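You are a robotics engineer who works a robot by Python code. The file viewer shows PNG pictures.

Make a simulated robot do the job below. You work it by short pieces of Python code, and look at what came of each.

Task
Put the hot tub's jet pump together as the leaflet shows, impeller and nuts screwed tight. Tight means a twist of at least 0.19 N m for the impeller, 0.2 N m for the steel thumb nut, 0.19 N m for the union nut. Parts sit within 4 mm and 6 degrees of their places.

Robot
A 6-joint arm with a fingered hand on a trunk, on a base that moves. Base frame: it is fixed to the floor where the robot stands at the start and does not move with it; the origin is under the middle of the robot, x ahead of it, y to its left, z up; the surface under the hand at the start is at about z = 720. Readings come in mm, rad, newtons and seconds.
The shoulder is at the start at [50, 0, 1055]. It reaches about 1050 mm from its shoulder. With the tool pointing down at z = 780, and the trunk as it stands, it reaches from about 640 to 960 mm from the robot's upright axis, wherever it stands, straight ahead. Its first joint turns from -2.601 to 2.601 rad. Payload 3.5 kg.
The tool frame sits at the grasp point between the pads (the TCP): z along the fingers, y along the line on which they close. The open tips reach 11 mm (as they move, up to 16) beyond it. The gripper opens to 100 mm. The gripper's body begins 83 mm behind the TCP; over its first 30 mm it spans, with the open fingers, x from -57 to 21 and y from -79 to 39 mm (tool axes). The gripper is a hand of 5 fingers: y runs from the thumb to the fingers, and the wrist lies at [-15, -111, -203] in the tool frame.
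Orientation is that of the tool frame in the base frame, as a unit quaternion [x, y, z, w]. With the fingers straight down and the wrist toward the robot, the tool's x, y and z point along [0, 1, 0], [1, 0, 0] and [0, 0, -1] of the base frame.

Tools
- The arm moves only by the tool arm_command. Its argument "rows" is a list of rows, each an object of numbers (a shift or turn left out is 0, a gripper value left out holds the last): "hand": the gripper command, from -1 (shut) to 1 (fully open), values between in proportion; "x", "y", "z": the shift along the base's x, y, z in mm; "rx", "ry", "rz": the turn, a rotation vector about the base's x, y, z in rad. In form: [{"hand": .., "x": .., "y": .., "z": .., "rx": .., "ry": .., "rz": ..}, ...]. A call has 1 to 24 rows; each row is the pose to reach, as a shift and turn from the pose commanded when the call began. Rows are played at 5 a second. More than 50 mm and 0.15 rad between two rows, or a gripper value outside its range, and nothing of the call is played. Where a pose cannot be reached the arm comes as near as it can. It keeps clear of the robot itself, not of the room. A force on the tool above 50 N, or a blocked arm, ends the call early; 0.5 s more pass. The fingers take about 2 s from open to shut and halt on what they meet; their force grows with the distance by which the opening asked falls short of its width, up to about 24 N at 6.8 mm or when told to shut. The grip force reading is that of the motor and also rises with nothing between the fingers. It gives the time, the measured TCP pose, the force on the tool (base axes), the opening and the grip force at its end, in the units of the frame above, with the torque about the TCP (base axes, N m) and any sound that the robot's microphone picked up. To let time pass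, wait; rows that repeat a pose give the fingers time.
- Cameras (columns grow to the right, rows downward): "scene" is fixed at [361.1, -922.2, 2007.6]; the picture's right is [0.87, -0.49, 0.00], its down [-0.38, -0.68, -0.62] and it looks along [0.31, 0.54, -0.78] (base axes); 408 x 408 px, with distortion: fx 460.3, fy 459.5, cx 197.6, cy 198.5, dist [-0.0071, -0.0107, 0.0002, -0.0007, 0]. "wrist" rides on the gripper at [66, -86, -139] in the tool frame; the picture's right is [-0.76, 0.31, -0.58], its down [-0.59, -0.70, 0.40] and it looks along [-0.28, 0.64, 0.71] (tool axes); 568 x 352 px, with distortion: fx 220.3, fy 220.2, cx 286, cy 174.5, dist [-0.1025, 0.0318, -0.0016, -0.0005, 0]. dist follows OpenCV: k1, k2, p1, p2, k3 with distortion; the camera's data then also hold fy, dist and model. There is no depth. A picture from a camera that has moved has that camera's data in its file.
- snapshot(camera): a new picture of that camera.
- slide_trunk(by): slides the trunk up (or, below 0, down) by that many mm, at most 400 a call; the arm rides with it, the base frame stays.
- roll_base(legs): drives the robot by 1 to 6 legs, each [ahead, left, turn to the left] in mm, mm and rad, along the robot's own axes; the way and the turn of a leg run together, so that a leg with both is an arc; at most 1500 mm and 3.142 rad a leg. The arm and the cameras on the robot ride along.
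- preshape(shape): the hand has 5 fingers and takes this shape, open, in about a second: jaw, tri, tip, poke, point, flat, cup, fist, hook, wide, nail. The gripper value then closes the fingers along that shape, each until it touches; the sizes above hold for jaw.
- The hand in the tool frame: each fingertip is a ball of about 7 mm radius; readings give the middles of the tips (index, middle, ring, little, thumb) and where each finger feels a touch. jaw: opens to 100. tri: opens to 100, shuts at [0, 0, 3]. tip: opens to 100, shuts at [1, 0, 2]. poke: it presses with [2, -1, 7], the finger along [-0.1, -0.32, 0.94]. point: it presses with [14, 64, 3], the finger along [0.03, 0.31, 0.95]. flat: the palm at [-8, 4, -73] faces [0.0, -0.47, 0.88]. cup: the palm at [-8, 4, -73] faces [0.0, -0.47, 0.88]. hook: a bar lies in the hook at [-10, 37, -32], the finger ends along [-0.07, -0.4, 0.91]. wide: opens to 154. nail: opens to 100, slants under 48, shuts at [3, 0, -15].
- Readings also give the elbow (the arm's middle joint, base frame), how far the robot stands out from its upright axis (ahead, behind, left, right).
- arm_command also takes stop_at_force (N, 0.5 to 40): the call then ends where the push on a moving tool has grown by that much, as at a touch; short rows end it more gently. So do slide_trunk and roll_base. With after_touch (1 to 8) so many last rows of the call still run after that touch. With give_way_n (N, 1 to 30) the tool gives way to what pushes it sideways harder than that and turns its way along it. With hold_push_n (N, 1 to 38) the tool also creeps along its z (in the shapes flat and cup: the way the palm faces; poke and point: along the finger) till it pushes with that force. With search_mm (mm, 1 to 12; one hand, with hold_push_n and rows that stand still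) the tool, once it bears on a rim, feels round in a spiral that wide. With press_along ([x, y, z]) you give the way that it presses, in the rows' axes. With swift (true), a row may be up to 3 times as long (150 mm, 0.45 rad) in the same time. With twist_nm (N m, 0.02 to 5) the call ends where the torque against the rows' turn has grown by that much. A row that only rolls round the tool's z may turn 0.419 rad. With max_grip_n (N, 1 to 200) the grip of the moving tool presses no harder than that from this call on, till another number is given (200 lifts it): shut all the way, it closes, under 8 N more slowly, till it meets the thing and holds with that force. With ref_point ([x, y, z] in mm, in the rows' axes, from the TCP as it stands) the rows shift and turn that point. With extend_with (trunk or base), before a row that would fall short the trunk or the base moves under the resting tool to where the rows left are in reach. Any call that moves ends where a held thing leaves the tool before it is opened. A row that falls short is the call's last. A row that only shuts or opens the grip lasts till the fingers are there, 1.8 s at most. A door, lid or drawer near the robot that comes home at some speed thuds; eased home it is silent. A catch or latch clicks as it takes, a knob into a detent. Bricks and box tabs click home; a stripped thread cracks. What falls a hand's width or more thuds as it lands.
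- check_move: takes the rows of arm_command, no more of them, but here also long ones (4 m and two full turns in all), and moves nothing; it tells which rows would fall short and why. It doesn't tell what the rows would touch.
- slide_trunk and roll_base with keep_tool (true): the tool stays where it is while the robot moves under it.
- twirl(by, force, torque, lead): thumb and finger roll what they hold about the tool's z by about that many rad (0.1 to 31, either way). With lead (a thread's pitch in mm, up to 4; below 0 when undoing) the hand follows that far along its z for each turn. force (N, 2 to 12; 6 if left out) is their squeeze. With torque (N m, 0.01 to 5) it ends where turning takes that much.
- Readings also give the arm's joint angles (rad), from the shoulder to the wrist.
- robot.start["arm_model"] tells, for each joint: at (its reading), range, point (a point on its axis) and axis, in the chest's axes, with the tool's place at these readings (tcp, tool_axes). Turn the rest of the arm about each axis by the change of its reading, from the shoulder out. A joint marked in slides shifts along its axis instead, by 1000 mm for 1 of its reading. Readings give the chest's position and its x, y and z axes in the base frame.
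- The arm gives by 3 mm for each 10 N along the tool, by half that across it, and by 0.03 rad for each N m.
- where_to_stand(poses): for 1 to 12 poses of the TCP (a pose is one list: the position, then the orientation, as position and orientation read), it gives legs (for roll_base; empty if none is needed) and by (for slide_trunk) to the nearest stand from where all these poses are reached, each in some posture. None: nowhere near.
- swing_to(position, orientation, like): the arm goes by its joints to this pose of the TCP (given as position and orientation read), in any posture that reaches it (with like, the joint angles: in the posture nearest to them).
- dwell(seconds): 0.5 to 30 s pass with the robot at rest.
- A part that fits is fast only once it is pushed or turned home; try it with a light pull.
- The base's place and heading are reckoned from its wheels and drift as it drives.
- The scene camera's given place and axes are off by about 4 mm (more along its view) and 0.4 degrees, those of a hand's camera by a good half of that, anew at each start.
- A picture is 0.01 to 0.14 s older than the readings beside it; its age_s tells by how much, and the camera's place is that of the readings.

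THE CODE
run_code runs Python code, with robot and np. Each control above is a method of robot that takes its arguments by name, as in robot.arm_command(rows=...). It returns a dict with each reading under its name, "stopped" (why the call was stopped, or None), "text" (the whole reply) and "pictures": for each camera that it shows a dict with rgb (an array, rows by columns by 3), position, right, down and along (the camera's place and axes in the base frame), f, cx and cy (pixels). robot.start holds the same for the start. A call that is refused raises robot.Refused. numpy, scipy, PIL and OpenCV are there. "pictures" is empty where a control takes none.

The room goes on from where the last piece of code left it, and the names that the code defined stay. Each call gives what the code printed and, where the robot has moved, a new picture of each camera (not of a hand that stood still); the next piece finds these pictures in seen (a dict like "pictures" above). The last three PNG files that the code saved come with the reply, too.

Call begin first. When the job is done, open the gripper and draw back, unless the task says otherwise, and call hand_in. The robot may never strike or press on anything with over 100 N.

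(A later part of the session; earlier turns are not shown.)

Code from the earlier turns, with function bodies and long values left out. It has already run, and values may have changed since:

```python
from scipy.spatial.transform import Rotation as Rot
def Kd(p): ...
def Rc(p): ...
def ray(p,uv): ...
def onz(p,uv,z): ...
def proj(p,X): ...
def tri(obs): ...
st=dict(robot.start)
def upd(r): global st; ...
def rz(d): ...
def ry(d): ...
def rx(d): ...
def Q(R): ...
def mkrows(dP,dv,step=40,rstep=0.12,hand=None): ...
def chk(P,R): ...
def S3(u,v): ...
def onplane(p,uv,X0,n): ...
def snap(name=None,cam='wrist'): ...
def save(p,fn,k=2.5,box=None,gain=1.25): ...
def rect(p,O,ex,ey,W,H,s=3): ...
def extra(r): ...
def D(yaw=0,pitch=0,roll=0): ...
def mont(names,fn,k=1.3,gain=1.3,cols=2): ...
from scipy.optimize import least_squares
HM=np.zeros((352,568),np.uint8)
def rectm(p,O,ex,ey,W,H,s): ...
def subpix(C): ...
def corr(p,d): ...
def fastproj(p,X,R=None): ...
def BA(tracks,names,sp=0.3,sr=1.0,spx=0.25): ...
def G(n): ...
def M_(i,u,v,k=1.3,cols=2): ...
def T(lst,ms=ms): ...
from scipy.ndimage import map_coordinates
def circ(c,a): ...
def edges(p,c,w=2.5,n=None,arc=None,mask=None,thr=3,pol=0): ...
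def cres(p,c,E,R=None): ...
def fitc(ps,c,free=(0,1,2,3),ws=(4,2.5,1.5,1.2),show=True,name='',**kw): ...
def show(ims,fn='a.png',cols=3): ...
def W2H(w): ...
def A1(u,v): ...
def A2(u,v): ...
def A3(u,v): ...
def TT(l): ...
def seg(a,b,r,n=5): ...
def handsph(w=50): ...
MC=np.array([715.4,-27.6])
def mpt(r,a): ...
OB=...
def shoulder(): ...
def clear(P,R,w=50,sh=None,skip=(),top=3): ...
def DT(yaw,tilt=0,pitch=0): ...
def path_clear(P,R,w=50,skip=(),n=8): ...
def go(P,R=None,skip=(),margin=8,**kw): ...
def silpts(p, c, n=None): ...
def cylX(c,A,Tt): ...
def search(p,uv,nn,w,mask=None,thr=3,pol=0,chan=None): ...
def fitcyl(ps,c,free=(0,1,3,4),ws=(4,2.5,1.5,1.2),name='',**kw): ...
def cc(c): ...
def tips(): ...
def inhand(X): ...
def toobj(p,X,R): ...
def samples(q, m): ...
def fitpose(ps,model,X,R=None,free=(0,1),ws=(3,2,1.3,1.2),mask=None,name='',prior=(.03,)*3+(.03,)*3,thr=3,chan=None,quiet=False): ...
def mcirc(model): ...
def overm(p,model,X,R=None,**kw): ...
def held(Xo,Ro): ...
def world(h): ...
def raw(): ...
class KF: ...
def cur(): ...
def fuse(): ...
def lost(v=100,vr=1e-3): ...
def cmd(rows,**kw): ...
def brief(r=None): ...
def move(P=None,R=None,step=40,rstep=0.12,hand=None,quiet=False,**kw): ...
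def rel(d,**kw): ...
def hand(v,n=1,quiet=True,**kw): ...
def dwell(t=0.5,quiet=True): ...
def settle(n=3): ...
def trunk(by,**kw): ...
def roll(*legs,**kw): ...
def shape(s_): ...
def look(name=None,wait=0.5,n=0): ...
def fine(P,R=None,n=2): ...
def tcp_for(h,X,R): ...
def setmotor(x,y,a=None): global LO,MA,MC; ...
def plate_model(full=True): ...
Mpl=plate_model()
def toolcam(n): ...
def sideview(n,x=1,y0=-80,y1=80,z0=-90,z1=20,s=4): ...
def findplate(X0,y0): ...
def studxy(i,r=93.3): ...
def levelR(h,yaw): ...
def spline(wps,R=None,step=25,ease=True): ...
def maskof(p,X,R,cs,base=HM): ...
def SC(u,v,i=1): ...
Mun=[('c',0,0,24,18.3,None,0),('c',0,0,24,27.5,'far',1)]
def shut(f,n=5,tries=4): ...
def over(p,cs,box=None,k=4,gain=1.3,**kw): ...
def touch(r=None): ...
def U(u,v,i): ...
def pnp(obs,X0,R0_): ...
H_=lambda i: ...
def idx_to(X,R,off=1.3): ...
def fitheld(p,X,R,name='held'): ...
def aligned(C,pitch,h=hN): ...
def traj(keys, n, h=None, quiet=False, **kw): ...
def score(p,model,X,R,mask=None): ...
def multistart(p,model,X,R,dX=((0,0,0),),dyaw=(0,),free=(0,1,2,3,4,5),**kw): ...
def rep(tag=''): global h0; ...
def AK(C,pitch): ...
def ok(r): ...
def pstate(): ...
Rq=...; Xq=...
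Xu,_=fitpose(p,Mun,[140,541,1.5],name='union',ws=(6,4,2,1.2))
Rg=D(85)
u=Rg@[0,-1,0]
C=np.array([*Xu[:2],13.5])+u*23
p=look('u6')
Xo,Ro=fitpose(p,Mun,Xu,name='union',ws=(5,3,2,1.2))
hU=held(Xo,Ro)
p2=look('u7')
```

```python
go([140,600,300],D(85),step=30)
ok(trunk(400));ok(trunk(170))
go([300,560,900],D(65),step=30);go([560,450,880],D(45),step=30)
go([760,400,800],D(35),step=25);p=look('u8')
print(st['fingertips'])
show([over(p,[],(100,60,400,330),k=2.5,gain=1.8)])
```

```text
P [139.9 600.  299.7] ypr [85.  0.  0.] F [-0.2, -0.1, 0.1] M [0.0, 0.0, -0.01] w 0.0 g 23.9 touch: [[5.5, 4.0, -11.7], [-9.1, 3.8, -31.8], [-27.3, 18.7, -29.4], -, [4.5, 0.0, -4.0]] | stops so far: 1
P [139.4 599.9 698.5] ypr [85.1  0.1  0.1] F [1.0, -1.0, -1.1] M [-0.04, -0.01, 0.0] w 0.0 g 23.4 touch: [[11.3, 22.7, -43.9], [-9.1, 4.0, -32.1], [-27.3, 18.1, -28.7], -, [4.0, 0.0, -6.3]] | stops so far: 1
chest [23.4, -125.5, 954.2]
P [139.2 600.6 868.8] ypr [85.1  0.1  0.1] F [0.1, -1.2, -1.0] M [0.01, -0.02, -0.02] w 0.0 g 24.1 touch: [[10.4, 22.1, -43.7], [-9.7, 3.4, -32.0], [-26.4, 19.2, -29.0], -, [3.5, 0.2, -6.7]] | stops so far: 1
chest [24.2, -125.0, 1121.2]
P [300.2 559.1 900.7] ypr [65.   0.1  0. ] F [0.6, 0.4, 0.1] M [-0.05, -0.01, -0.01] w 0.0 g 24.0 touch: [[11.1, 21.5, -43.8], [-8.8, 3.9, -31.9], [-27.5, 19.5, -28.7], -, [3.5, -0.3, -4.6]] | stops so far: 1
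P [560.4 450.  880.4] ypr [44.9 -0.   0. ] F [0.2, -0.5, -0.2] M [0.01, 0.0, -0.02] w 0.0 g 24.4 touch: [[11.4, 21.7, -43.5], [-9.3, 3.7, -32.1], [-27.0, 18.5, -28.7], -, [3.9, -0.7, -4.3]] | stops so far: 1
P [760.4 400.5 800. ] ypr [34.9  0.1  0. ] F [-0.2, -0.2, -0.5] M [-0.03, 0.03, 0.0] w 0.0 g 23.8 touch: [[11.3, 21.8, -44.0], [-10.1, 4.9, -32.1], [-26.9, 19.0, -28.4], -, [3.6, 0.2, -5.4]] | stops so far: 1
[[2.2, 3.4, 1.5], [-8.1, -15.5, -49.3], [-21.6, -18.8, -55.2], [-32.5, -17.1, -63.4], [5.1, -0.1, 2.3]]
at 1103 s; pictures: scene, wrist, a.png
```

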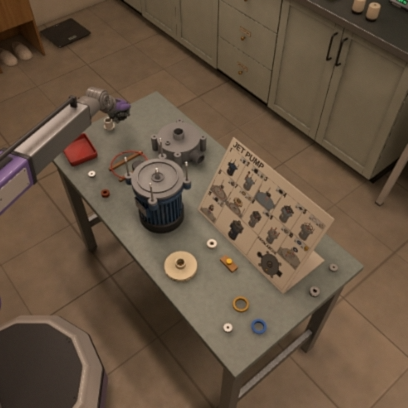

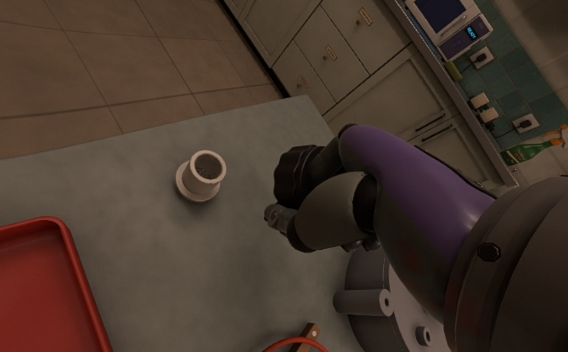

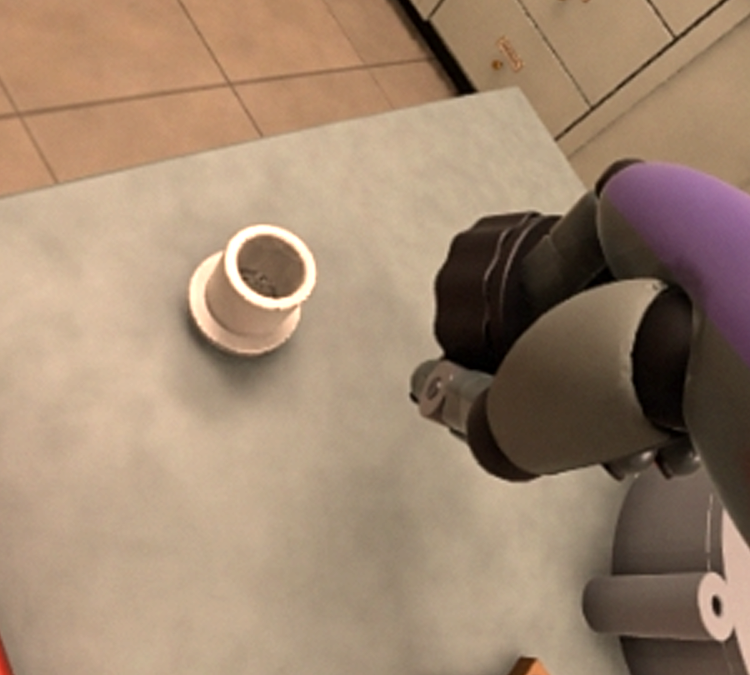

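```python
go([775,385,760],D(35),step=15,skip=('table',));r=move([775,385,734],step=3,stop_at_force=3)
for w in(8,14,22,30): hand(W2H(w),3,quiet=False)
p=look('u9');rel([0,0,45],step=8);p2=look('u10',n=1)
show([over(q,[],(190,130,350,290),k=3,gain=1.8) for q in(p,p2)])
```

```text
P [774.9 384.7 759.6] ypr [35.  0.  0.] F [-0.1, 0.0, -0.5] M [0.0, 0.02, 0.01] w 0.0 g 23.9 touch: [[11.3, 22.1, -44.0], [-9.1, 4.7, -32.8], [-26.9, 18.7, -28.7], -, [4.2, 0.3, -5.1]] | stops so far: 1
P [774.6 384.9 734.1] ypr [34.9  0.1  0. ] F [0.3, 0.4, -0.7] M [-0.01, -0.01, 0.03] w 0.0 g 24.0 touch: [[11.2, 22.1, -44.5], [-8.9, 4.9, -31.9], [-26.6, 18.6, -28.8], -, [4.4, 0.2, -4.9]] | stops so far: 1
P [774.3 384.9 734.2] ypr [34.9  0.1  0. ] F [-0.1, 0.9, 0.3] M [-0.02, 0.03, 0.03] w 19.4 g 24.1 mean force: [0.07, 0.02, -0.38] | touch: [[0.7, 4.5, -3.4], [-11.3, 22.6, -24.5], -, -, [1.3, -0.6, -3.9]] | stops so far: 1
P [774.1 384.8 734.2] ypr [34.9  0.1 -0. ] F [-0.5, -0.4, -0.1] M [-0.02, -0.01, 0.02] w 10.2 g 6.2 mean force: [0.0, -0.18, 0.11] | touch: [[1.9, 11.5, -24.5], -, -, -, [1.1, 0.8, -0.6]] | stops so far: 1
P [774.  384.8 734.3] ypr [34.9  0.1 -0. ] F [0.0, 0.0, -0.4] M [0.01, 0.01, -0.02] w 21.6 g 0.2 mean force: [0.0, -0.19, -0.06] | stops so far: 1
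P [773.9 384.8 734.3] ypr [34.9  0.1 -0. ] F [-0.3, -0.5, -0.3] M [0.0, -0.01, 0.01] w 31.5 g 0.1 mean force: [0.13, 0.07, -0.31] | stops so far: 1
P [773.8 384.7 779.3] ypr [34.9  0.1 -0. ] F [-0.3, -0.9, -0.1] M [0.01, -0.02, -0.01] w 31.5 g 0.1 stops so far: 1
at 1117 s; pictures: scene, wrist, a.png
```

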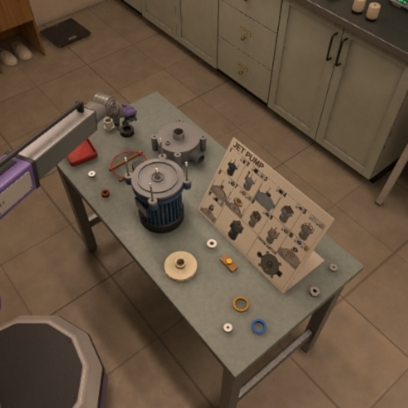

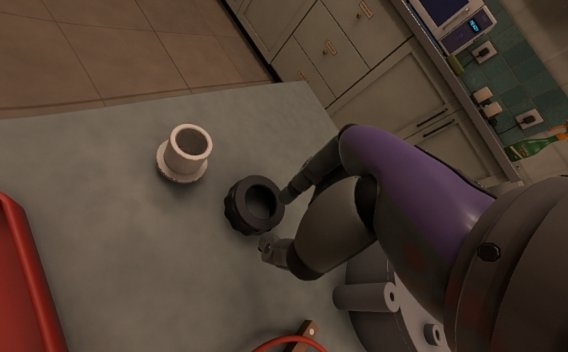

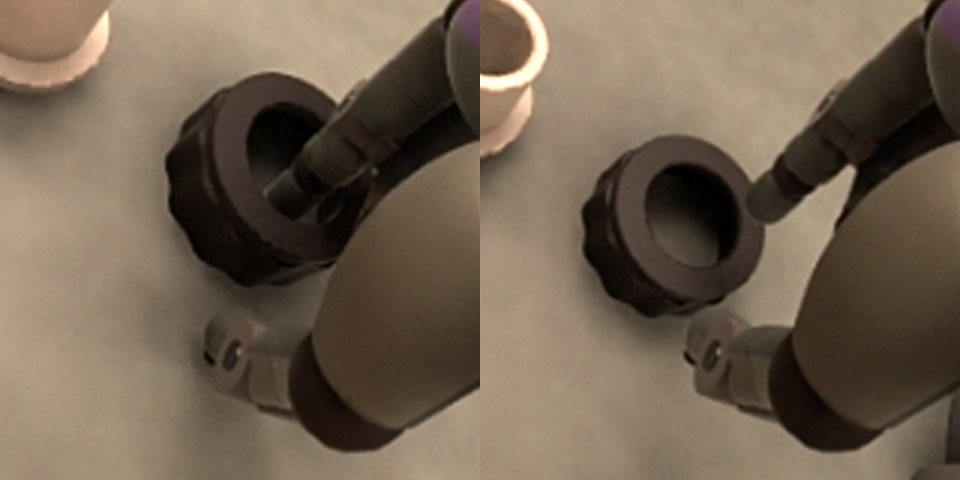

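```python
OB['union']=(790,398,720,745,30);OB['motor']=(*MC,720,924,84);OB['ridge']=(*MC,720,931,66)
for i in range(4): OB[f'lug{i}']=(*mpt(93,45+90*i),890,924,13)
shape('tri');hand(W2H(30),3)
go([740,300,880],D(25));go([700,235,860],D(15));p=look('o1',n=2)
go([690,260,800],D(-10));p2=look('o2',n=2)
show([over(q,[],(80,60,380,352),k=2.5,gain=1.6) for q in(p,p2)])
```

```text
P [740.2 299.9 879.8] ypr [25.1 -0.   0. ] F [-0.9, -1.4, 0.7] M [0.0, 0.0, -0.03] w 32.0 g 0.0 stops so far: 1
P [700.3 235.4 860.2] ypr [15.  -0.1  0. ] F [-0.4, -0.4, 0.1] M [-0.02, 0.02, 0.0] w 32.0 g 0.0 stops so far: 1
P [690.  259.9 799.8] ypr [-10.   -0.1   0. ] F [-0.2, 0.3, 0.4] M [-0.02, -0.02, 0.01] w 32.0 g 0.1 stops so far: 1
at 1128 s; pictures: scene, wrist, a.png
```

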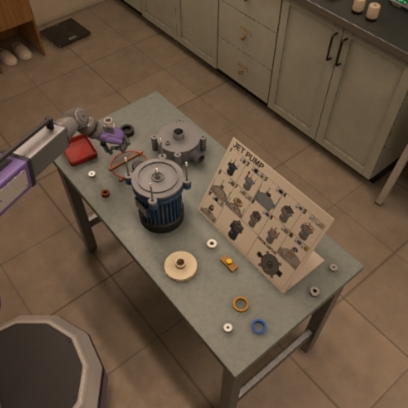

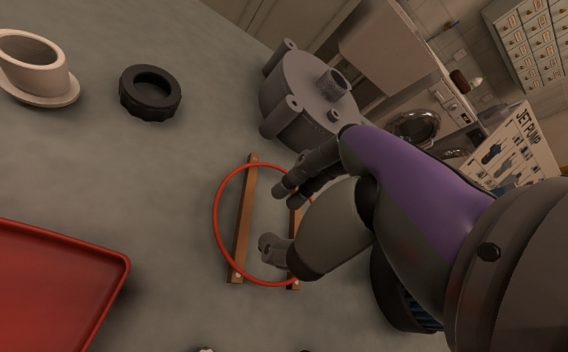

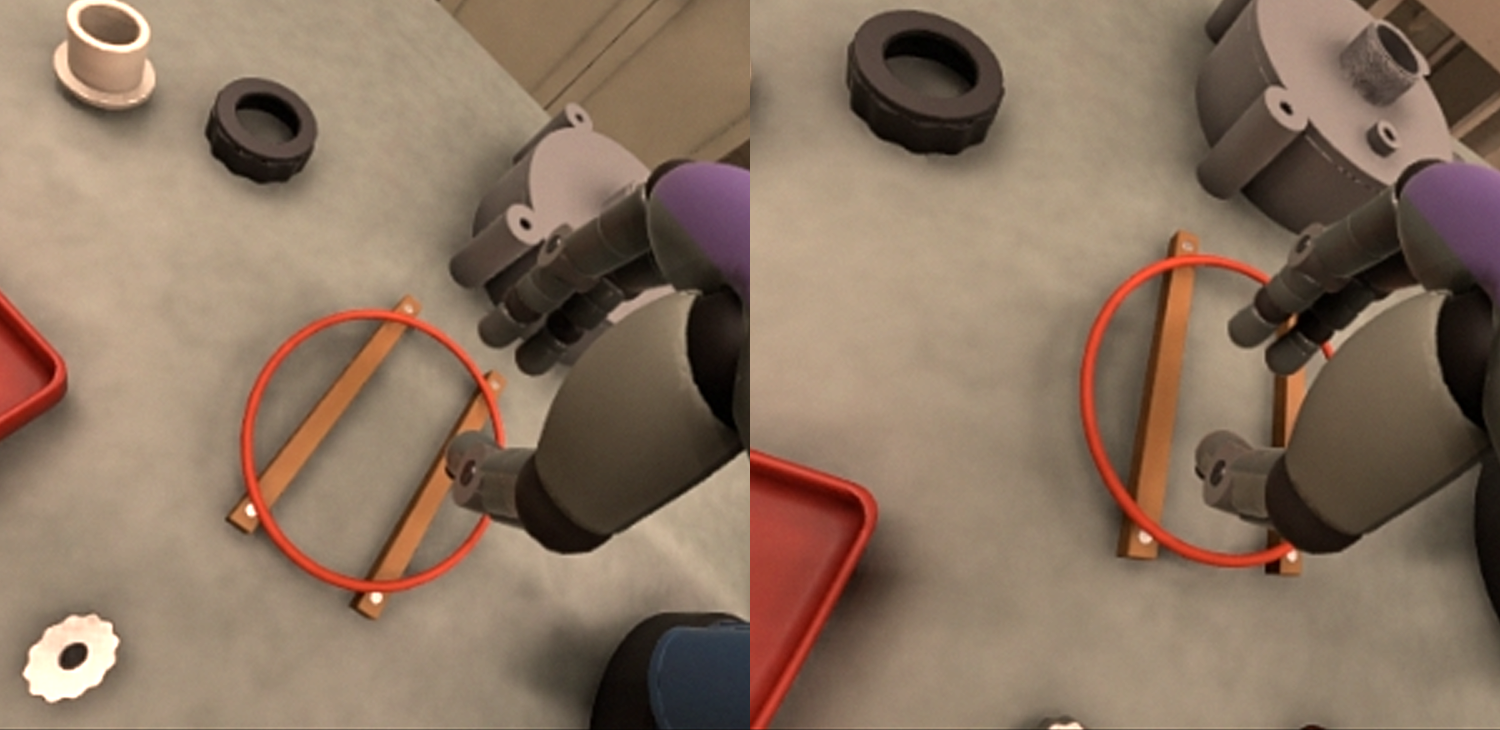

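```python
def redness(p):
    im=p['rgb'].astype(np.float32)+1;return np.clip((im[...,0]-1.9*im[...,1])/(im[...,0]+im[...,1]),0,1)
def ringobs(p,X,R,r,w,mask=None):
    a=np.arange(120)*2*np.pi/120;c=[0,0,0,r];q=toobj(p,X,R);uv=fastproj(q,circ(c,a));t=fastproj(q,circ(c,a+1e-3))-uv;t/=np.linalg.norm(t,axis=1,keepdims=True);nn=np.c_[t[:,1],-t[:,0]]
    ts=np.arange(-w,w+.01,.25);S=uv[:,None]+nn[:,None]*ts[None,:,None];V=map_coordinates(redness(p),[S[...,1],S[...,0]],order=1)
    out=[];dist=np.linalg.norm(circ(c,a)-q['position'],axis=1)
    for i in range(120):
        v=V[i];m=v.max()
        if m<0.12 or (mask is not None and mask[int(np.clip(uv[i,1],0,351)),int(np.clip(uv[i,0],0,567))]): continue
        k=np.where(v>m*.5)[0]
        if k[0]==0 or k[-1]==len(ts)-1 or k[-1]-k[0]+1!=len(k): continue
        out.append((a[i],*(uv[i]+nn[i]*ts[k].mean()),*nn[i],len(k)*.25*dist[i]/220))
    return np.array(out).reshape(-1,6)
def fitring(ps,X,R=None,r=68.5,free=(0,1,2,6),ws=(14,8,6),mask=None,name='ring',prior=0.02):
    if isinstance(ps,dict): ps=[ps]
    X0=np.array(X,float);R00=np.eye(3) if R is None else R;d=np.zeros(7);free=list(free)
    def pose(d): return X0+d[:3],Rot.from_rotvec(np.radians(d[3:6])).as_matrix()@R00,r+d[6]
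    for w in ws:
        Es=[ringobs(p,*pose(d),w,mask) for p in ps]
        def f(x):
            e=d.copy();e[free]=x;X,R,rr=pose(e)
            return np.concatenate([((fastproj(p,X+circ([0,0,0,rr],E[:,0])@R.T)-E[:,1:3])*E[:,3:5]).sum(1) for p,E in zip(ps,Es)]+[x*prior])
        s_=least_squares(f,d[free],loss='cauchy',f_scale=.4);d[free]=s_.x
    X,R,rr=pose(d);print(name,X,'axis',(R[:2,2]*57.3).round(1),'r',round(rr,2),'n',[len(E) for E in Es],'med',np.median(np.abs(s_.fun)).round(2),'cord',np.median(np.concatenate([E[:,5] for E in Es])).round(1))
    return X,R,rr
Xr,Rr_,rO=fitring([p,p2,G('mm1'),G('mm2')],[724,230,735])
pins=[tri([(p,((u+.5)/2.5-.5+80,(v+.5)/2.5-.5+60)),(p2,((u2-750+.5)/2.5-.5+80,(v2+.5)/2.5-.5+60))])[0] for (u,v),(u2,v2) in[((409,309),(1187,246)),((251,511),(1145,536)),((376,597),(1291,555))]]
print(np.array(pins),[np.degrees(np.arctan2(*(q-Xr)[1::-1])).round(0) for q in pins])
show([over(q,[[*Xr,rO]],size=500,gain=1.6) for q in(p,p2)])
```

```text
ring [718.9  229.79 735.12] axis [0. 0.] r 68.66 n [107, 76, 114, 120] med 0.25 cord 5.0
[[784.53 272.47 731.71]
 [651.05 252.76 733.07]
 [661.63 184.1  733.58]] [np.float64(33.0), np.float64(161.0), np.float64(-141.0)]
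at 1128 s; pictures: a.png
```

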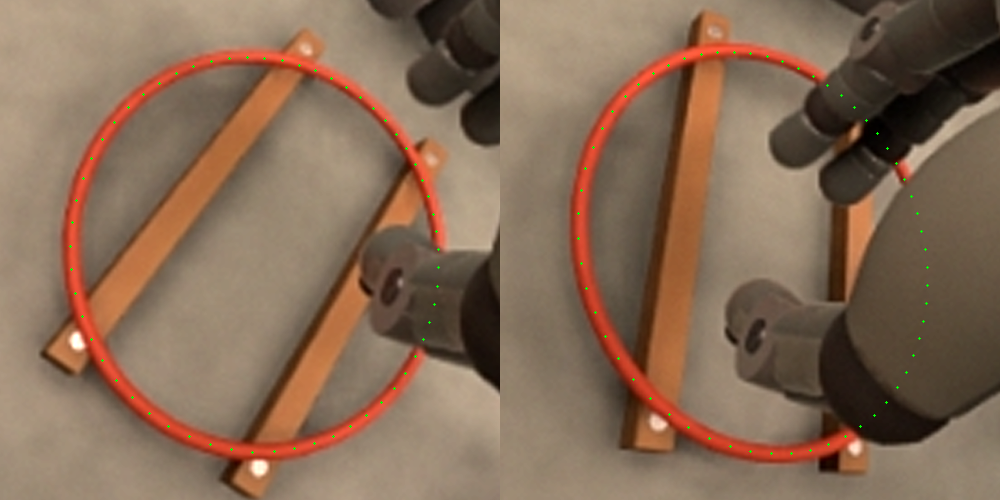

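```python
Rg=D(9);hand(W2H(18),4);print(st['gripper_width'],[st['fingertips'][i] for i in(0,1,4)])
C=Xr+Rg@[0,-1,0]*rO
Pg=C-Rg@[0,0,3.0]
go(Pg+[0,0,25],Rg,skip=('table',));p=look('o3',n=2);Xr,_,_=fitring([p],Xr,r=rO,free=(0,1),ws=(8,6))
Pg=Xr+Rg@[0,-1,0]*rO-Rg@[0,0,3.0]
move(Pg,Rg,step=4,stop_at_force=3)
r=hand(-1,6,quiet=False,max_grip_n=200);print([st['fingertips'][i] for i in(0,1,4)])
p=look('o4');X1,R1,_=fitring([p],Xr,r=rO,free=(0,1,2,3,4),ws=(10,6));hO=held(X1,R1)
rel([0,0,20],step=4);p2=look('o5');X2,R2,_=fitring([p2],*world(hO),r=rO,free=(0,1,2,3,4),ws=(16,10,6));hO=held(X2,R2);print(hO[0])
show([over(q,[],(170,80,400,310),k=2.6,gain=1.6) for q in(p,p2)])
```

```text
19.4 [[8.9, 16.6, 3.8], [-8.9, 15.7, 2.6], [0.0, -17.4, 2.7]]
P [651.  219.  763.2] ypr [ 9.  0. -0.] F [0.3, -0.2, 0.8] M [-0.02, 0.0, 0.01] w 19.4 g 0.0 stops so far: 1
ring [718.41 229.67 735.12] axis [0. 0.] r 68.66 n [69] med 0.12 cord 4.1
P [650.8 219.  738.2] ypr [ 9.  0. -0.] F [-0.3, 0.3, 0.2] M [0.0, 0.0, 0.01] w 19.4 g 0.1 stops so far: 1
P [650.8 219.  738.2] ypr [ 9.  0. -0.] F [0.0, 0.1, 0.5] M [0.03, 0.02, 0.0] w 2.0 g 19.0 mean force: [0.0, 0.14, 0.07] | touch: [[8.0, 1.1, 2.1], [-7.8, 1.6, 3.3], -, -, [0.3, -2.3, 1.7]] | stops so far: 1
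[[7.4, 5.4, 2.5], [-7.8, 6.9, 3.6], [0.2, -8.3, 2.1]]
ring [716.07 234.07 736.43] axis [ 0.8 -0.1] r 68.66 n [68] med 0.07 cord 3.9
P [650.8 218.9 749.6] ypr [ 9.  0. -0.] F [0.1, 0.3, -0.1] M [-0.01, -0.04, 0.02] w 0.0 g 24.2 stops so far: 1 | stopped in row 5: the held thing left the tool; the commanded pose is now the measured one
ring [716.82 237.12 735.06] axis [ 0.2 -0.3] r 68.66 n [75] med 0.1 cord 4.0
[ 7.81 68.03 14.54]
at 1141 s; pictures: scene, wrist, a.png
```

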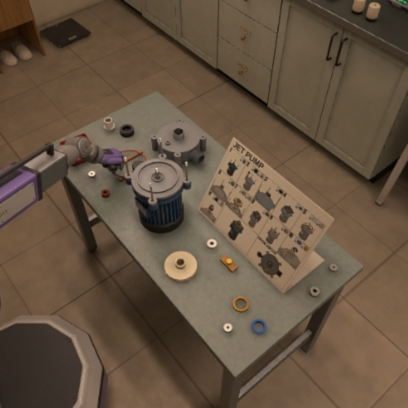

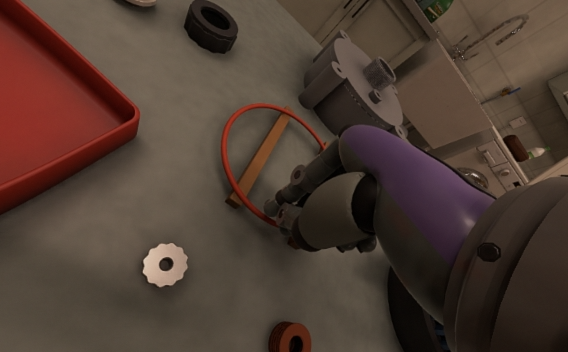

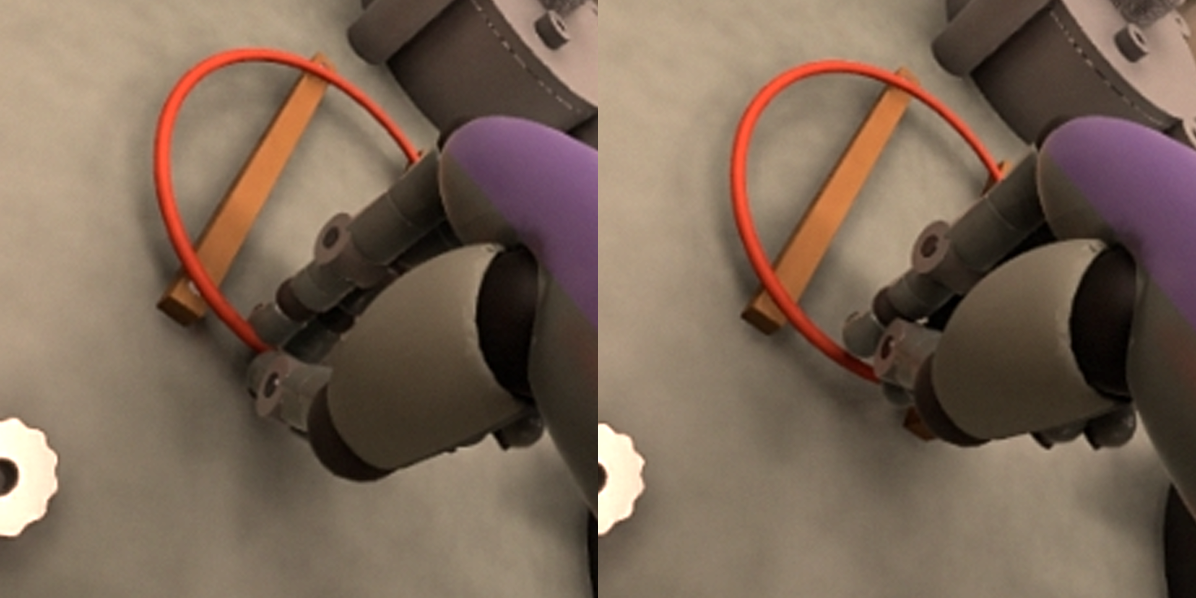

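```python
rel([0,0,12],step=6);hand(W2H(18),4)
p=look('o3',n=2);Xr,_,_=fitring([p],[716.8,237.1,735.1],r=rO,free=(0,1),ws=(8,6))
Pg=Xr+Rg@[0,-1,0]*rO-Rg@[0,-0.5,2.6]
move(Pg+[0,0,20],Rg);move(Pg,Rg,step=4,stop_at_force=3)
hand(W2H(9),3,quiet=False)
r=hand(W2H(3.5),5,quiet=False);print([st['fingertips'][i] for i in(0,1,4)])
dwell(1,quiet=False)
p=look('o4');X1,R1,_=fitring([p],Xr,r=rO,free=(0,1,2,3,4),ws=(10,6));hO=held(X1,R1)
show([over(q,[],(170,80,400,310),k=2.6,gain=1.6) for q in(p,)])
```

```text
P [650.9 218.9 761.8] ypr [ 9.  0. -0.] F [-0.1, -0.1, 0.0] M [0.01, -0.02, 0.01] w 0.0 g 24.3 stops so far: 1
ring [716.58 236.8  735.1 ] axis [0. 0.] r 68.66 n [80] med 0.13 cord 3.8
P [649.4 226.1 757.8] ypr [ 9.  0. -0.] F [1.1, -0.7, -0.8] M [-0.03, 0.04, 0.01] w 3.3 g 0.0 stops so far: 1
P [649.2 225.9 743.4] ypr [ 8.9  0.1 -0.1] F [0.5, 0.6, 2.9] M [0.03, 0.01, -0.02] w 3.0 g 0.0 stops so far: 1 | stopped in row 6: force
P [649.1 225.8 743.5] ypr [ 8.9  0.1 -0.1] F [0.2, -0.5, 1.8] M [0.04, 0.0, 0.0] w 2.4 g 0.0 mean force: [0.58, 0.01, 1.76] | stops so far: 1
P [649.1 225.7 743.6] ypr [ 8.9  0.1 -0.1] F [1.2, 0.3, 1.6] M [0.01, -0.01, -0.03] w 0.1 g 0.1 mean force: [0.27, -0.06, 2.09] | stops so far: 1
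[[9.6, 4.2, 1.3], [-9.7, -3.6, -2.9], [-0.9, 6.8, -4.1]]
P [649.1 225.7 743.6] ypr [ 8.9  0.1 -0.1] F [-0.4, 0.8, 1.6] M [0.0, 0.02, 0.0] w 0.1 g 0.1 mean force: [0.0, -0.16, 1.77] | stops so far: 1
ring [715.24 236.91 737.03] axis [ 0.5 -0.1] r 68.66 n [69] med 0.1 cord 3.8
at 1161 s; pictures: scene, wrist, a.png
```

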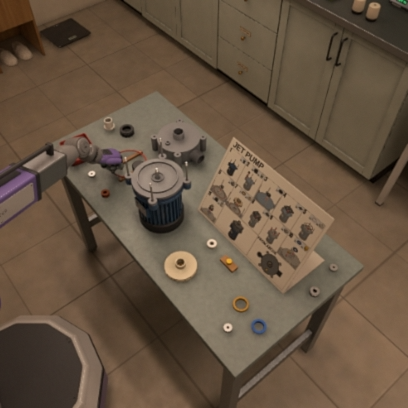

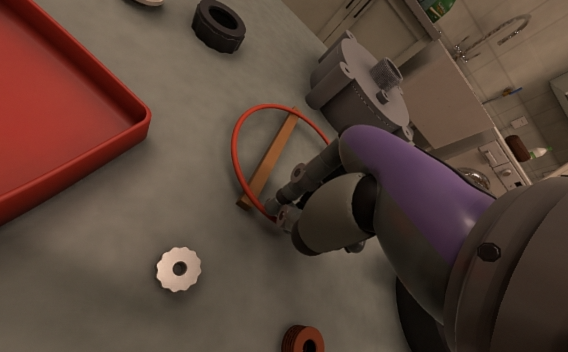

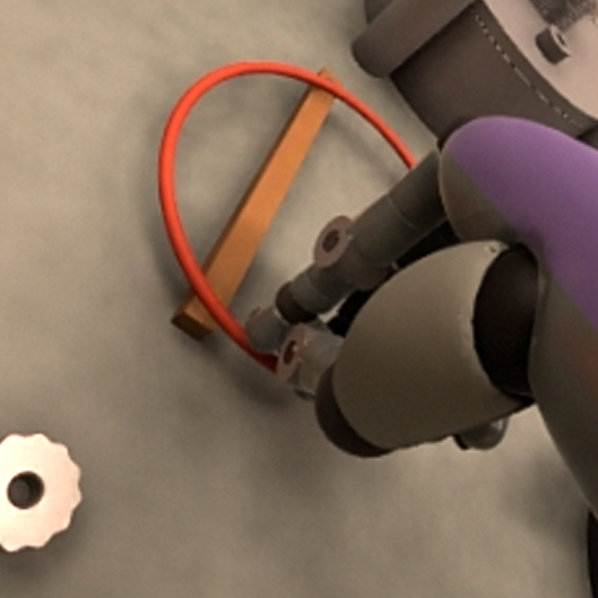

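```python
rel([0,0,35],step=8)
for w in(40,70,18):
    r=hand(W2H(w),6);print(w,r['gripper_width'],r['grip_force'],[r['fingertips'][i] for i in(0,1,4)])
p=look('o3',n=2);Xr,_,_=fitring([p],[716,237,735.1],r=rO,free=(0,1,2),ws=(8,6))
```

```text
P [649.  226.1 778.1] ypr [ 8.9  0.1 -0.1] F [-0.5, 0.2, 0.1] M [0.01, 0.0, -0.01] w 0.1 g 0.0 stops so far: 1
40 39.1 0.1 [[9.2, 26.8, 4.2], [-9.3, 27.8, 4.2], [-0.1, -28.0, 1.4]]
70 69.8 0.0 [[9.4, 41.4, 4.2], [-8.3, 42.8, 4.4], [0.6, -42.7, 2.9]]
18 17.7 0.0 [[9.2, 15.6, 3.7], [-9.3, 15.7, 3.5], [-0.1, -17.3, 3.1]]
ring [716.84 237.29 735.17] axis [0. 0.] r 68.66 n [70] med 0.1 cord 4.1
at 1172 s; pictures: scene, wrist
```

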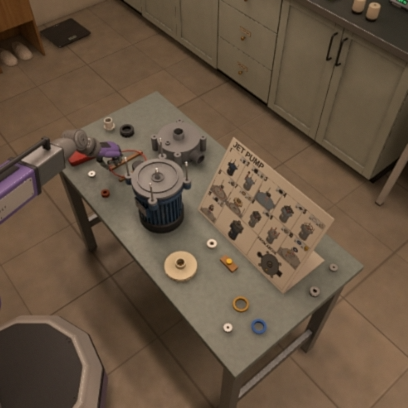

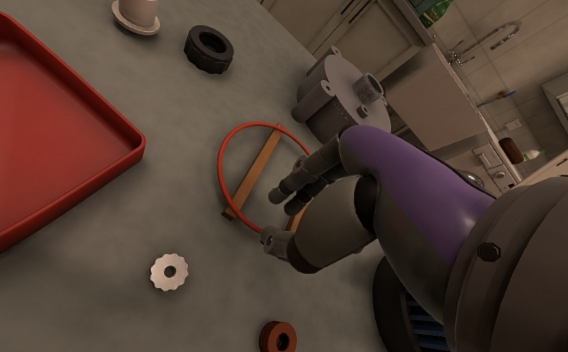

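```python
Pg=Xr+Rg@[0,-1,0]*rO-Rg@[0,-0.5,2.6]
move(Pg+[0,0,20],Rg,quiet=True);r=move(Pg,Rg,step=4,stop_at_force=3);ok(r)
hand(W2H(9),3,quiet=False)
r=hand(W2H(3.5),5,quiet=False);print([st['fingertips'][i] for i in(0,1,4)])
dwell(1,quiet=False)
p=look('o4');X1,R1,_=fitring([p],Xr,r=rO,free=(0,1,2,3,4),ws=(10,6));hO=held(X1,R1)
show([over(q,[],(170,80,400,310),k=2.6,gain=1.6) for q in(p,)])
```

```text
P [649.7 226.5 737.7] ypr [ 9.  0. -0.] F [0.6, -0.8, 0.1] M [0.01, -0.01, 0.01] w 17.7 g 0.0 stops so far: 1
P [649.8 226.5 737.7] ypr [ 9.  0. -0.] F [0.2, 0.8, 0.1] M [0.02, -0.03, 0.01] w 6.3 g 3.3 mean force: [-0.17, 0.03, 0.2] | touch: [[9.3, 3.7, 3.2], [-10.0, 2.7, 3.2], -, -, [-0.4, -1.4, 2.4]] | stops so far: 1
P [649.8 226.5 737.7] ypr [ 9.  0. -0.] F [0.5, 0.6, -0.7] M [-0.01, -0.02, 0.01] w 6.2 g 8.5 mean force: [-0.02, -0.01, 0.27] | touch: [[9.2, 4.0, 1.7], [-8.8, 4.0, 2.1], -, -, [1.6, -2.4, 1.1]] | stops so far: 1
[[7.5, 8.8, 3.2], [-9.2, 8.2, 3.1], [-0.1, -5.9, 1.3]]
P [649.8 226.4 737.7] ypr [ 9.  0. -0.] F [-0.3, 0.3, 0.1] M [0.0, -0.02, -0.01] w 3.9 g 6.9 mean force: [0.1, -0.1, 0.19] | touch: [[10.9, 4.1, 3.1], [-8.9, 2.8, 2.6], -, -, [0.9, -1.8, 2.5]] | stops so far: 1
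ring [717.04 234.21 736.62] axis [ 0.5 -0.3] r 68.66 n [67] med 0.06 cord 4.0
at 1179 s; pictures: scene, wrist, a.png
```

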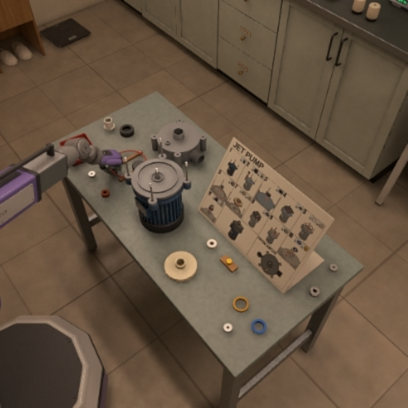

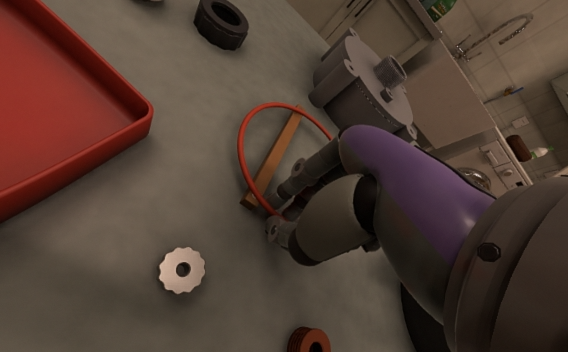

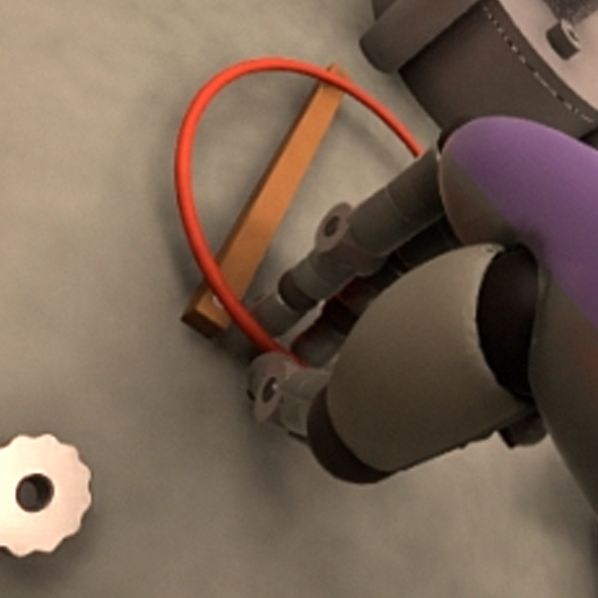

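```python
def orep(tag=''):
    global hO
    p=look('oo');X,R,_=fitring([p],*world(hO),r=rO,free=(0,1,2,3,4),ws=(16,10,6),name=str(tag));hO=held(X,R);print('   ',hO[0],st['gripper_width'],st['grip_force'],touch());return p
r=rel([0,0,15],step=3,quiet=True,max_grip_n=7);p=orep('lift')
for d in[(0,0,25),(0,0,-25),(30,0,0),(-30,0,0)]:
    if r['stopped']: break
    r=rel(d,step=13,quiet=True);p=orep(d)
show([over(p,[],(170,80,400,310),k=2.6,gain=1.6)])
```

```text
lift [716.81 234.75 744.01] axis [6.  0.7] r 68.66 n [67] med 0.08 cord 3.9
    [-2.38 67.63  8.48] 3.6 3.1 [[10.6, 3.5, 2.0], [-8.5, 3.1, 3.4], -, -, [1.5, -2.5, 3.0]]
(0, 0, 25) [720.21 232.16 760.93] axis [9.2 0.6] r 68.66 n [66] med 0.09 cord 3.7
    [-5.43 70.64 16.55] 6.7 6.7 [[10.4, 5.2, 2.6], [-8.5, 2.8, 1.7], -, -, [0.3, -2.4, 3.7]]
(0, 0, -25) [717.99 234.75 742.06] axis [6.2 0.2] r 68.66 n [67] med 0.11 cord 3.9
    [-2.54 69.04 10.51] 4.4 3.3 [[9.6, 3.2, 1.8], [-9.2, 3.8, 2.0], -, -, [0.8, -1.3, 3.2]]
(30, 0, 0) [748.13 233.74 737.65] axis [8.6 0.3] r 68.66 n [68] med 0.11 cord 4.0
    [-3.5  68.91 14.43] 4.6 3.8 [[9.9, 3.6, 1.4], [-9.5, 3.4, 3.0], -, -, [1.2, -1.5, 2.2]]
P [656.8 226.5 752.3] ypr [ 8.9  0.1 -0.1] F [0.4, 0.3, -0.4] M [-0.01, 0.0, 0.01] w 3.7 g 0.2 stops so far: 1 | stopped in row 3: the held thing left the tool; the commanded pose is now the measured one
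(-30, 0, 0) [747.12 230.58 728.77] axis [5.6 0.8] r 68.66 n [60] med 0.1 cord 3.7
    [-9.89 89.84 23.62] 2.9 0.1
at 1187 s; pictures: scene, wrist, a.png
```

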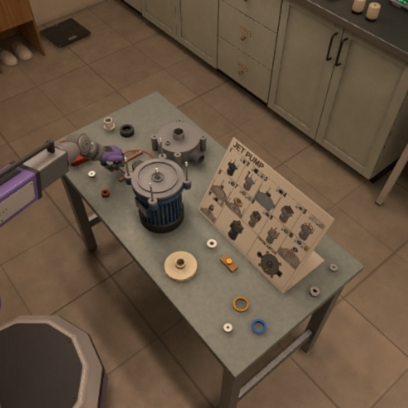

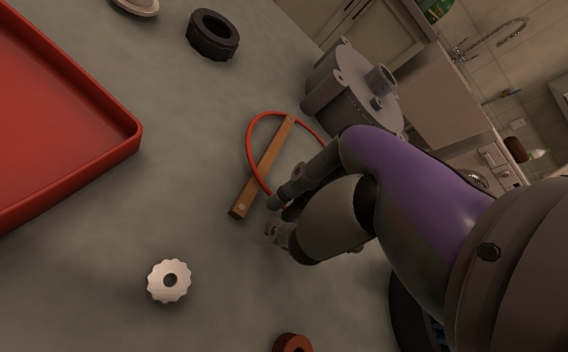

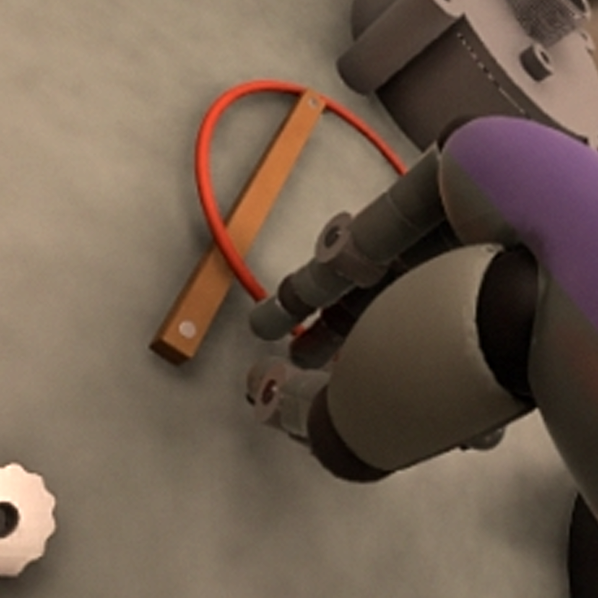

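```python
rel([0,0,15],step=8);hand(W2H(30),5,max_grip_n=200);hand(W2H(18),4,quiet=False)
go([690,228,775],Rg,skip=('table',));p=look('o3',n=2);Xr,Rr_,_=fitring([p],[747,230.6,728.8],ry(5.6),r=rO,free=(0,1,2,3,4),ws=(8,6))
Rg=D(9,-3)
C=Xr+Rr_@rz(9)@[-rO,0,0];print(C)
Pg=C-Rg@[0,-0.5,2.6]
move(Pg+[0,0,20],Rg,quiet=True);r=move(Pg,Rg,step=4,stop_at_force=3);ok(r)
hand(W2H(9),3,quiet=False);hand(W2H(3.5),4,quiet=False)
hand(-1,4,quiet=False,max_grip_n=6.5)
p=look('o4');X1,R1,_=fitring([p],Xr,Rr_,r=rO,free=(0,1,2,3,4),ws=(10,6));hO=held(X1,R1)
r=rel([0,0,40],step=5,quiet=True);p=orep('lift')
dwell(3);p=orep('wait')
```

```text
P [656.4 226.5 767.7] ypr [ 8.9  0.1 -0.1] F [0.2, -0.1, -0.2] M [0.04, -0.02, 0.0] w 2.9 g 0.0 stops so far: 1
P [656.1 226.5 767.7] ypr [ 8.9  0.  -0.1] F [0.6, -0.1, 0.1] M [0.0, 0.06, 0.0] w 17.0 g 0.0 mean force: [-0.02, -0.07, 0.11] | stops so far: 1
P [689.7 228.2 775.3] ypr [ 9.  0. -0.] F [0.2, 0.3, -0.7] M [0.0, 0.02, 0.01] w 17.0 g 0.1 stops so far: 1
ring [746.27 230.9  729.81] axis [5.6 0.9] r 68.66 n [63] med 0.09 cord 4.2
[678.77 220.27 736.57]
P [679.  220.4 739.1] ypr [ 9. -3.  0.] F [1.4, 1.2, 0.3] M [0.01, 0.01, 0.05] w 17.0 g 0.1 stops so far: 1
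P [678.8 220.5 739. ] ypr [ 9. -3.  0.] F [-0.3, -0.6, -0.2] M [0.02, 0.01, -0.04] w 10.1 g 5.5 mean force: [-0.02, -0.01, 0.29] | touch: [[10.2, 4.6, 2.4], [-8.3, 3.6, 3.1], -, -, [1.1, -0.6, 2.1]] | stops so far: 1
P [678.7 220.6 738.9] ypr [ 8.9 -3.   0.1] F [-0.9, 0.3, 0.9] M [-0.01, 0.04, -0.01] w 7.9 g 5.1 mean force: [0.07, -0.21, 0.62] | touch: [[9.0, 3.3, 4.9], [-8.8, 3.5, 3.8], -, -, [1.1, -2.2, 4.9]] | stops so far: 1
P [678.6 220.6 738.9] ypr [ 8.9 -3.   0.1] F [-0.4, 0.3, 1.0] M [0.01, 0.01, -0.03] w 4.0 g 4.9 mean force: [0.06, -0.12, 0.46] | touch: [[9.7, 4.7, 5.5], [-9.1, 2.2, 3.4], -, -, [0.7, -1.4, 5.9]] | stops so far: 1
ring [752.63 229.07 737.91] axis [-11.1  -5.1] r 68.66 n [31] med 0.12 cord 4.5
P [678.8 220.5 750.5] ypr [ 8.9 -3.   0.1] F [0.4, 0.1, 0.8] M [0.0, 0.0, -0.03] w 0.1 g 4.6 stops so far: 1 | stopped in row 4: the held thing left the tool; the commanded pose is now the measured one
lift [748.64 225.08 733.74] axis [ 4.9 -5.4] r 68.66 n [67] med 0.07 cord 4.2
    [-6.24 68.68 20.43] 0.1 6.2 
wait [748.27 224.92 734.42] axis [ 5.  -5.1] r 68.66 n [64] med 0.06 cord 3.8
    [-6.21 68.22 19.74] 0.1 6.7
at 1206 s; pictures: scene, wrist
```

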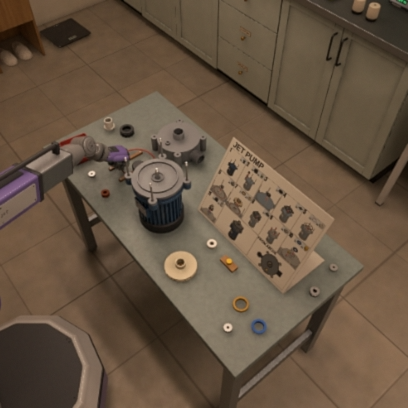

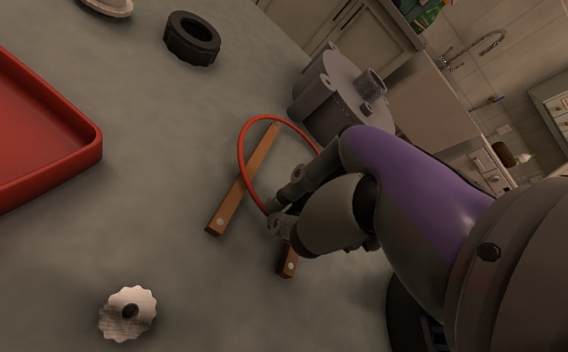

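```python
rel([0,0,25],step=8);hand(W2H(40),5,max_grip_n=200);hand(W2H(18),4,quiet=False)
p=look('o3',n=2);Xr,Rr_,_=fitring([p],[748.3,225,734.4],ry(5)@rx(5),r=rO,free=(0,1,2,3,4),ws=(10,8,6))
go([700,200,790],D(30),skip=('table',));p2=look('o6',n=2);Xr,Rr_,_=fitring([p,p2],Xr,Rr_,r=rO,free=(0,1,2,3,4),ws=(8,6))
print([(a,(Xr+Rr_@rz(a)@[rO,0,0]).round(1)) for a in(9,99,189,279)])
show([over(q,[[*Xr,1]],(140,70,400,310),k=2.6,gain=1.6) for q in(p,p2)])
```

```text
P [678.9 220.2 775.6] ypr [ 8.9 -3.   0.1] F [-0.5, 0.2, 0.2] M [0.0, 0.01, -0.04] w 0.1 g 6.5 stops so far: 1
P [678.8 220.2 775.7] ypr [ 8.9 -3.   0.1] F [0.6, 0.4, 0.4] M [0.01, -0.02, -0.02] w 17.0 g 0.1 mean force: [0.0, 0.02, 0.13] | stops so far: 1
ring [749.84 225.41 732.92] axis [ 6.3 -6.7] r 68.66 n [65] med 0.03 cord 3.9
P [700.3 200.1 790. ] ypr [30.  -0.1  0. ] F [0.4, 0.5, 0.5] M [-0.02, -0.01, -0.03] w 17.0 g 0.1 stops so far: 1
ring [749.41 224.78 733.05] axis [ 6.3 -6.6] r 68.66 n [65, 77] med 0.23 cord 4.1
[(9, array([816.9, 235.6, 726.8])), (99, array([739.4, 292.1, 742. ])), (189, array([681.9, 213.9, 739.3])), (279, array([759.4, 157.4, 724. ]))]
at 1218 s; pictures: scene, wrist, a.png
```

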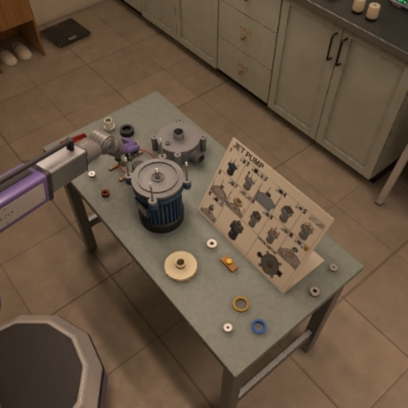

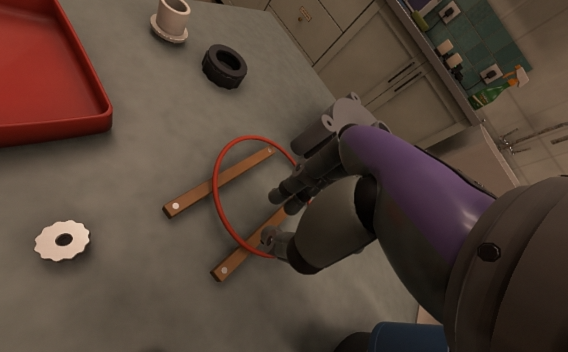

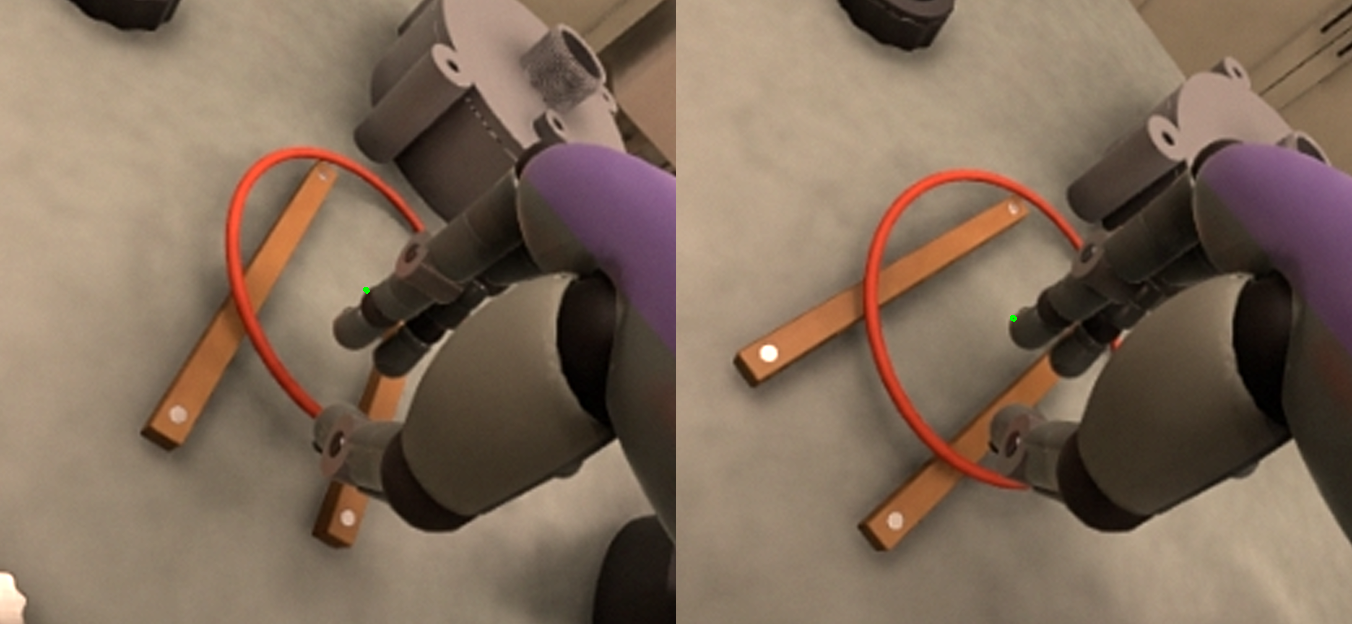

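```python
import inspect
print(cur(),st['gripper_width'])
p=look('o0');s=robot.snapshot(camera='scene')['pictures']['scene']
X,R,_=fitring([p],Xr,Rr_,r=rO,free=(0,1,2,3,4),ws=(10,6))
import cv2
show([cv2.resize(p['rgb'],None,fx=2,fy=2,interpolation=cv2.INTER_CUBIC)],'a.png')
show([cv2.resize(s['rgb'],None,fx=2.5,fy=2.5,interpolation=cv2.INTER_CUBIC)],'b.png')
print(np.array(st['fingertips']))
print(OB)
```

```text
(array([700.33, 200.69, 789.96]), array([[-0.5 ,  0.87,  0.  ],
       [ 0.87,  0.5 ,  0.  ],
       [-0.  ,  0.  , -1.  ]])) 17.0
ring [748.28 224.29 734.6 ] axis [ 6.8 -6.2] r 68.66 n [77] med 0.07 cord 4.0
[[  7.8  15.7   4.1]
 [ -8.5  15.7   4.2]
 [-23.9 -16.1 -41.1]
 [-33.2 -16.7 -48.4]
 [ -0.4 -17.1   2.6]]
{'motor': (np.float64(717.6), np.float64(-38.4), 720, 924, 84), 'shaft': (np.float64(717.6), np.float64(-38.4), 900, 970, 6), 'cup': (np.float64(700.001122682974), np.float64(72.71493831695298), 800, 884, 24), 'housing': (np.float64(925.0), np.float64(219.6), 720, 789, 106), 'inlet': (np.float64(925.0), np.float64(219.6), 720, 817, 22), 'tail': (np.float64(736.2), np.float64(474.20000000000005), 720, 753, 23), 'imp': (np.float64(677.2), np.float64(-254.4), 720, 748, 51), 'tray': (np.float64(580.3000000000001), np.float64(391.6), 720, 745, 85), 'stud0': (np.float64(772.2640284632), np.float64(36.83858047687011), 890, 1006, 3.5), 'lug0': (np.float64(772.9185191678748), np.float64(36.358688037401215), 890, 924, 13), 'stud1': (np.float64(642.3614195231299), np.float64(16.264028463200013), 890, 1006, 3.5), 'lug1': (np.float64(642.8413119625989), np.float64(16.91851916787474), 890, 924, 13), 'stud2': (np.float64(662.9359715368), np.float64(-113.63858047687012), 890, 1006, 3.5), 'lug2': (np.float64(662.2814808321252), np.float64(-113.15868803740119), 890, 924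, 13), 'stud3': (np.float64(792.8385804768701), np.float64(-93.06402846320003), 890, 1006, 3.5), 'lug3': (np.float64(792.3586880374013), np.float64(-93.71851916787472), 890, 924, 13), 'union': (790, 398, 720, 745, 30), 'ridge': (np.float64(717.6), np.float64(-38.4), 720, 931, 66)}
at 1219 s; pictures: scene, wrist, a.png, b.png
```

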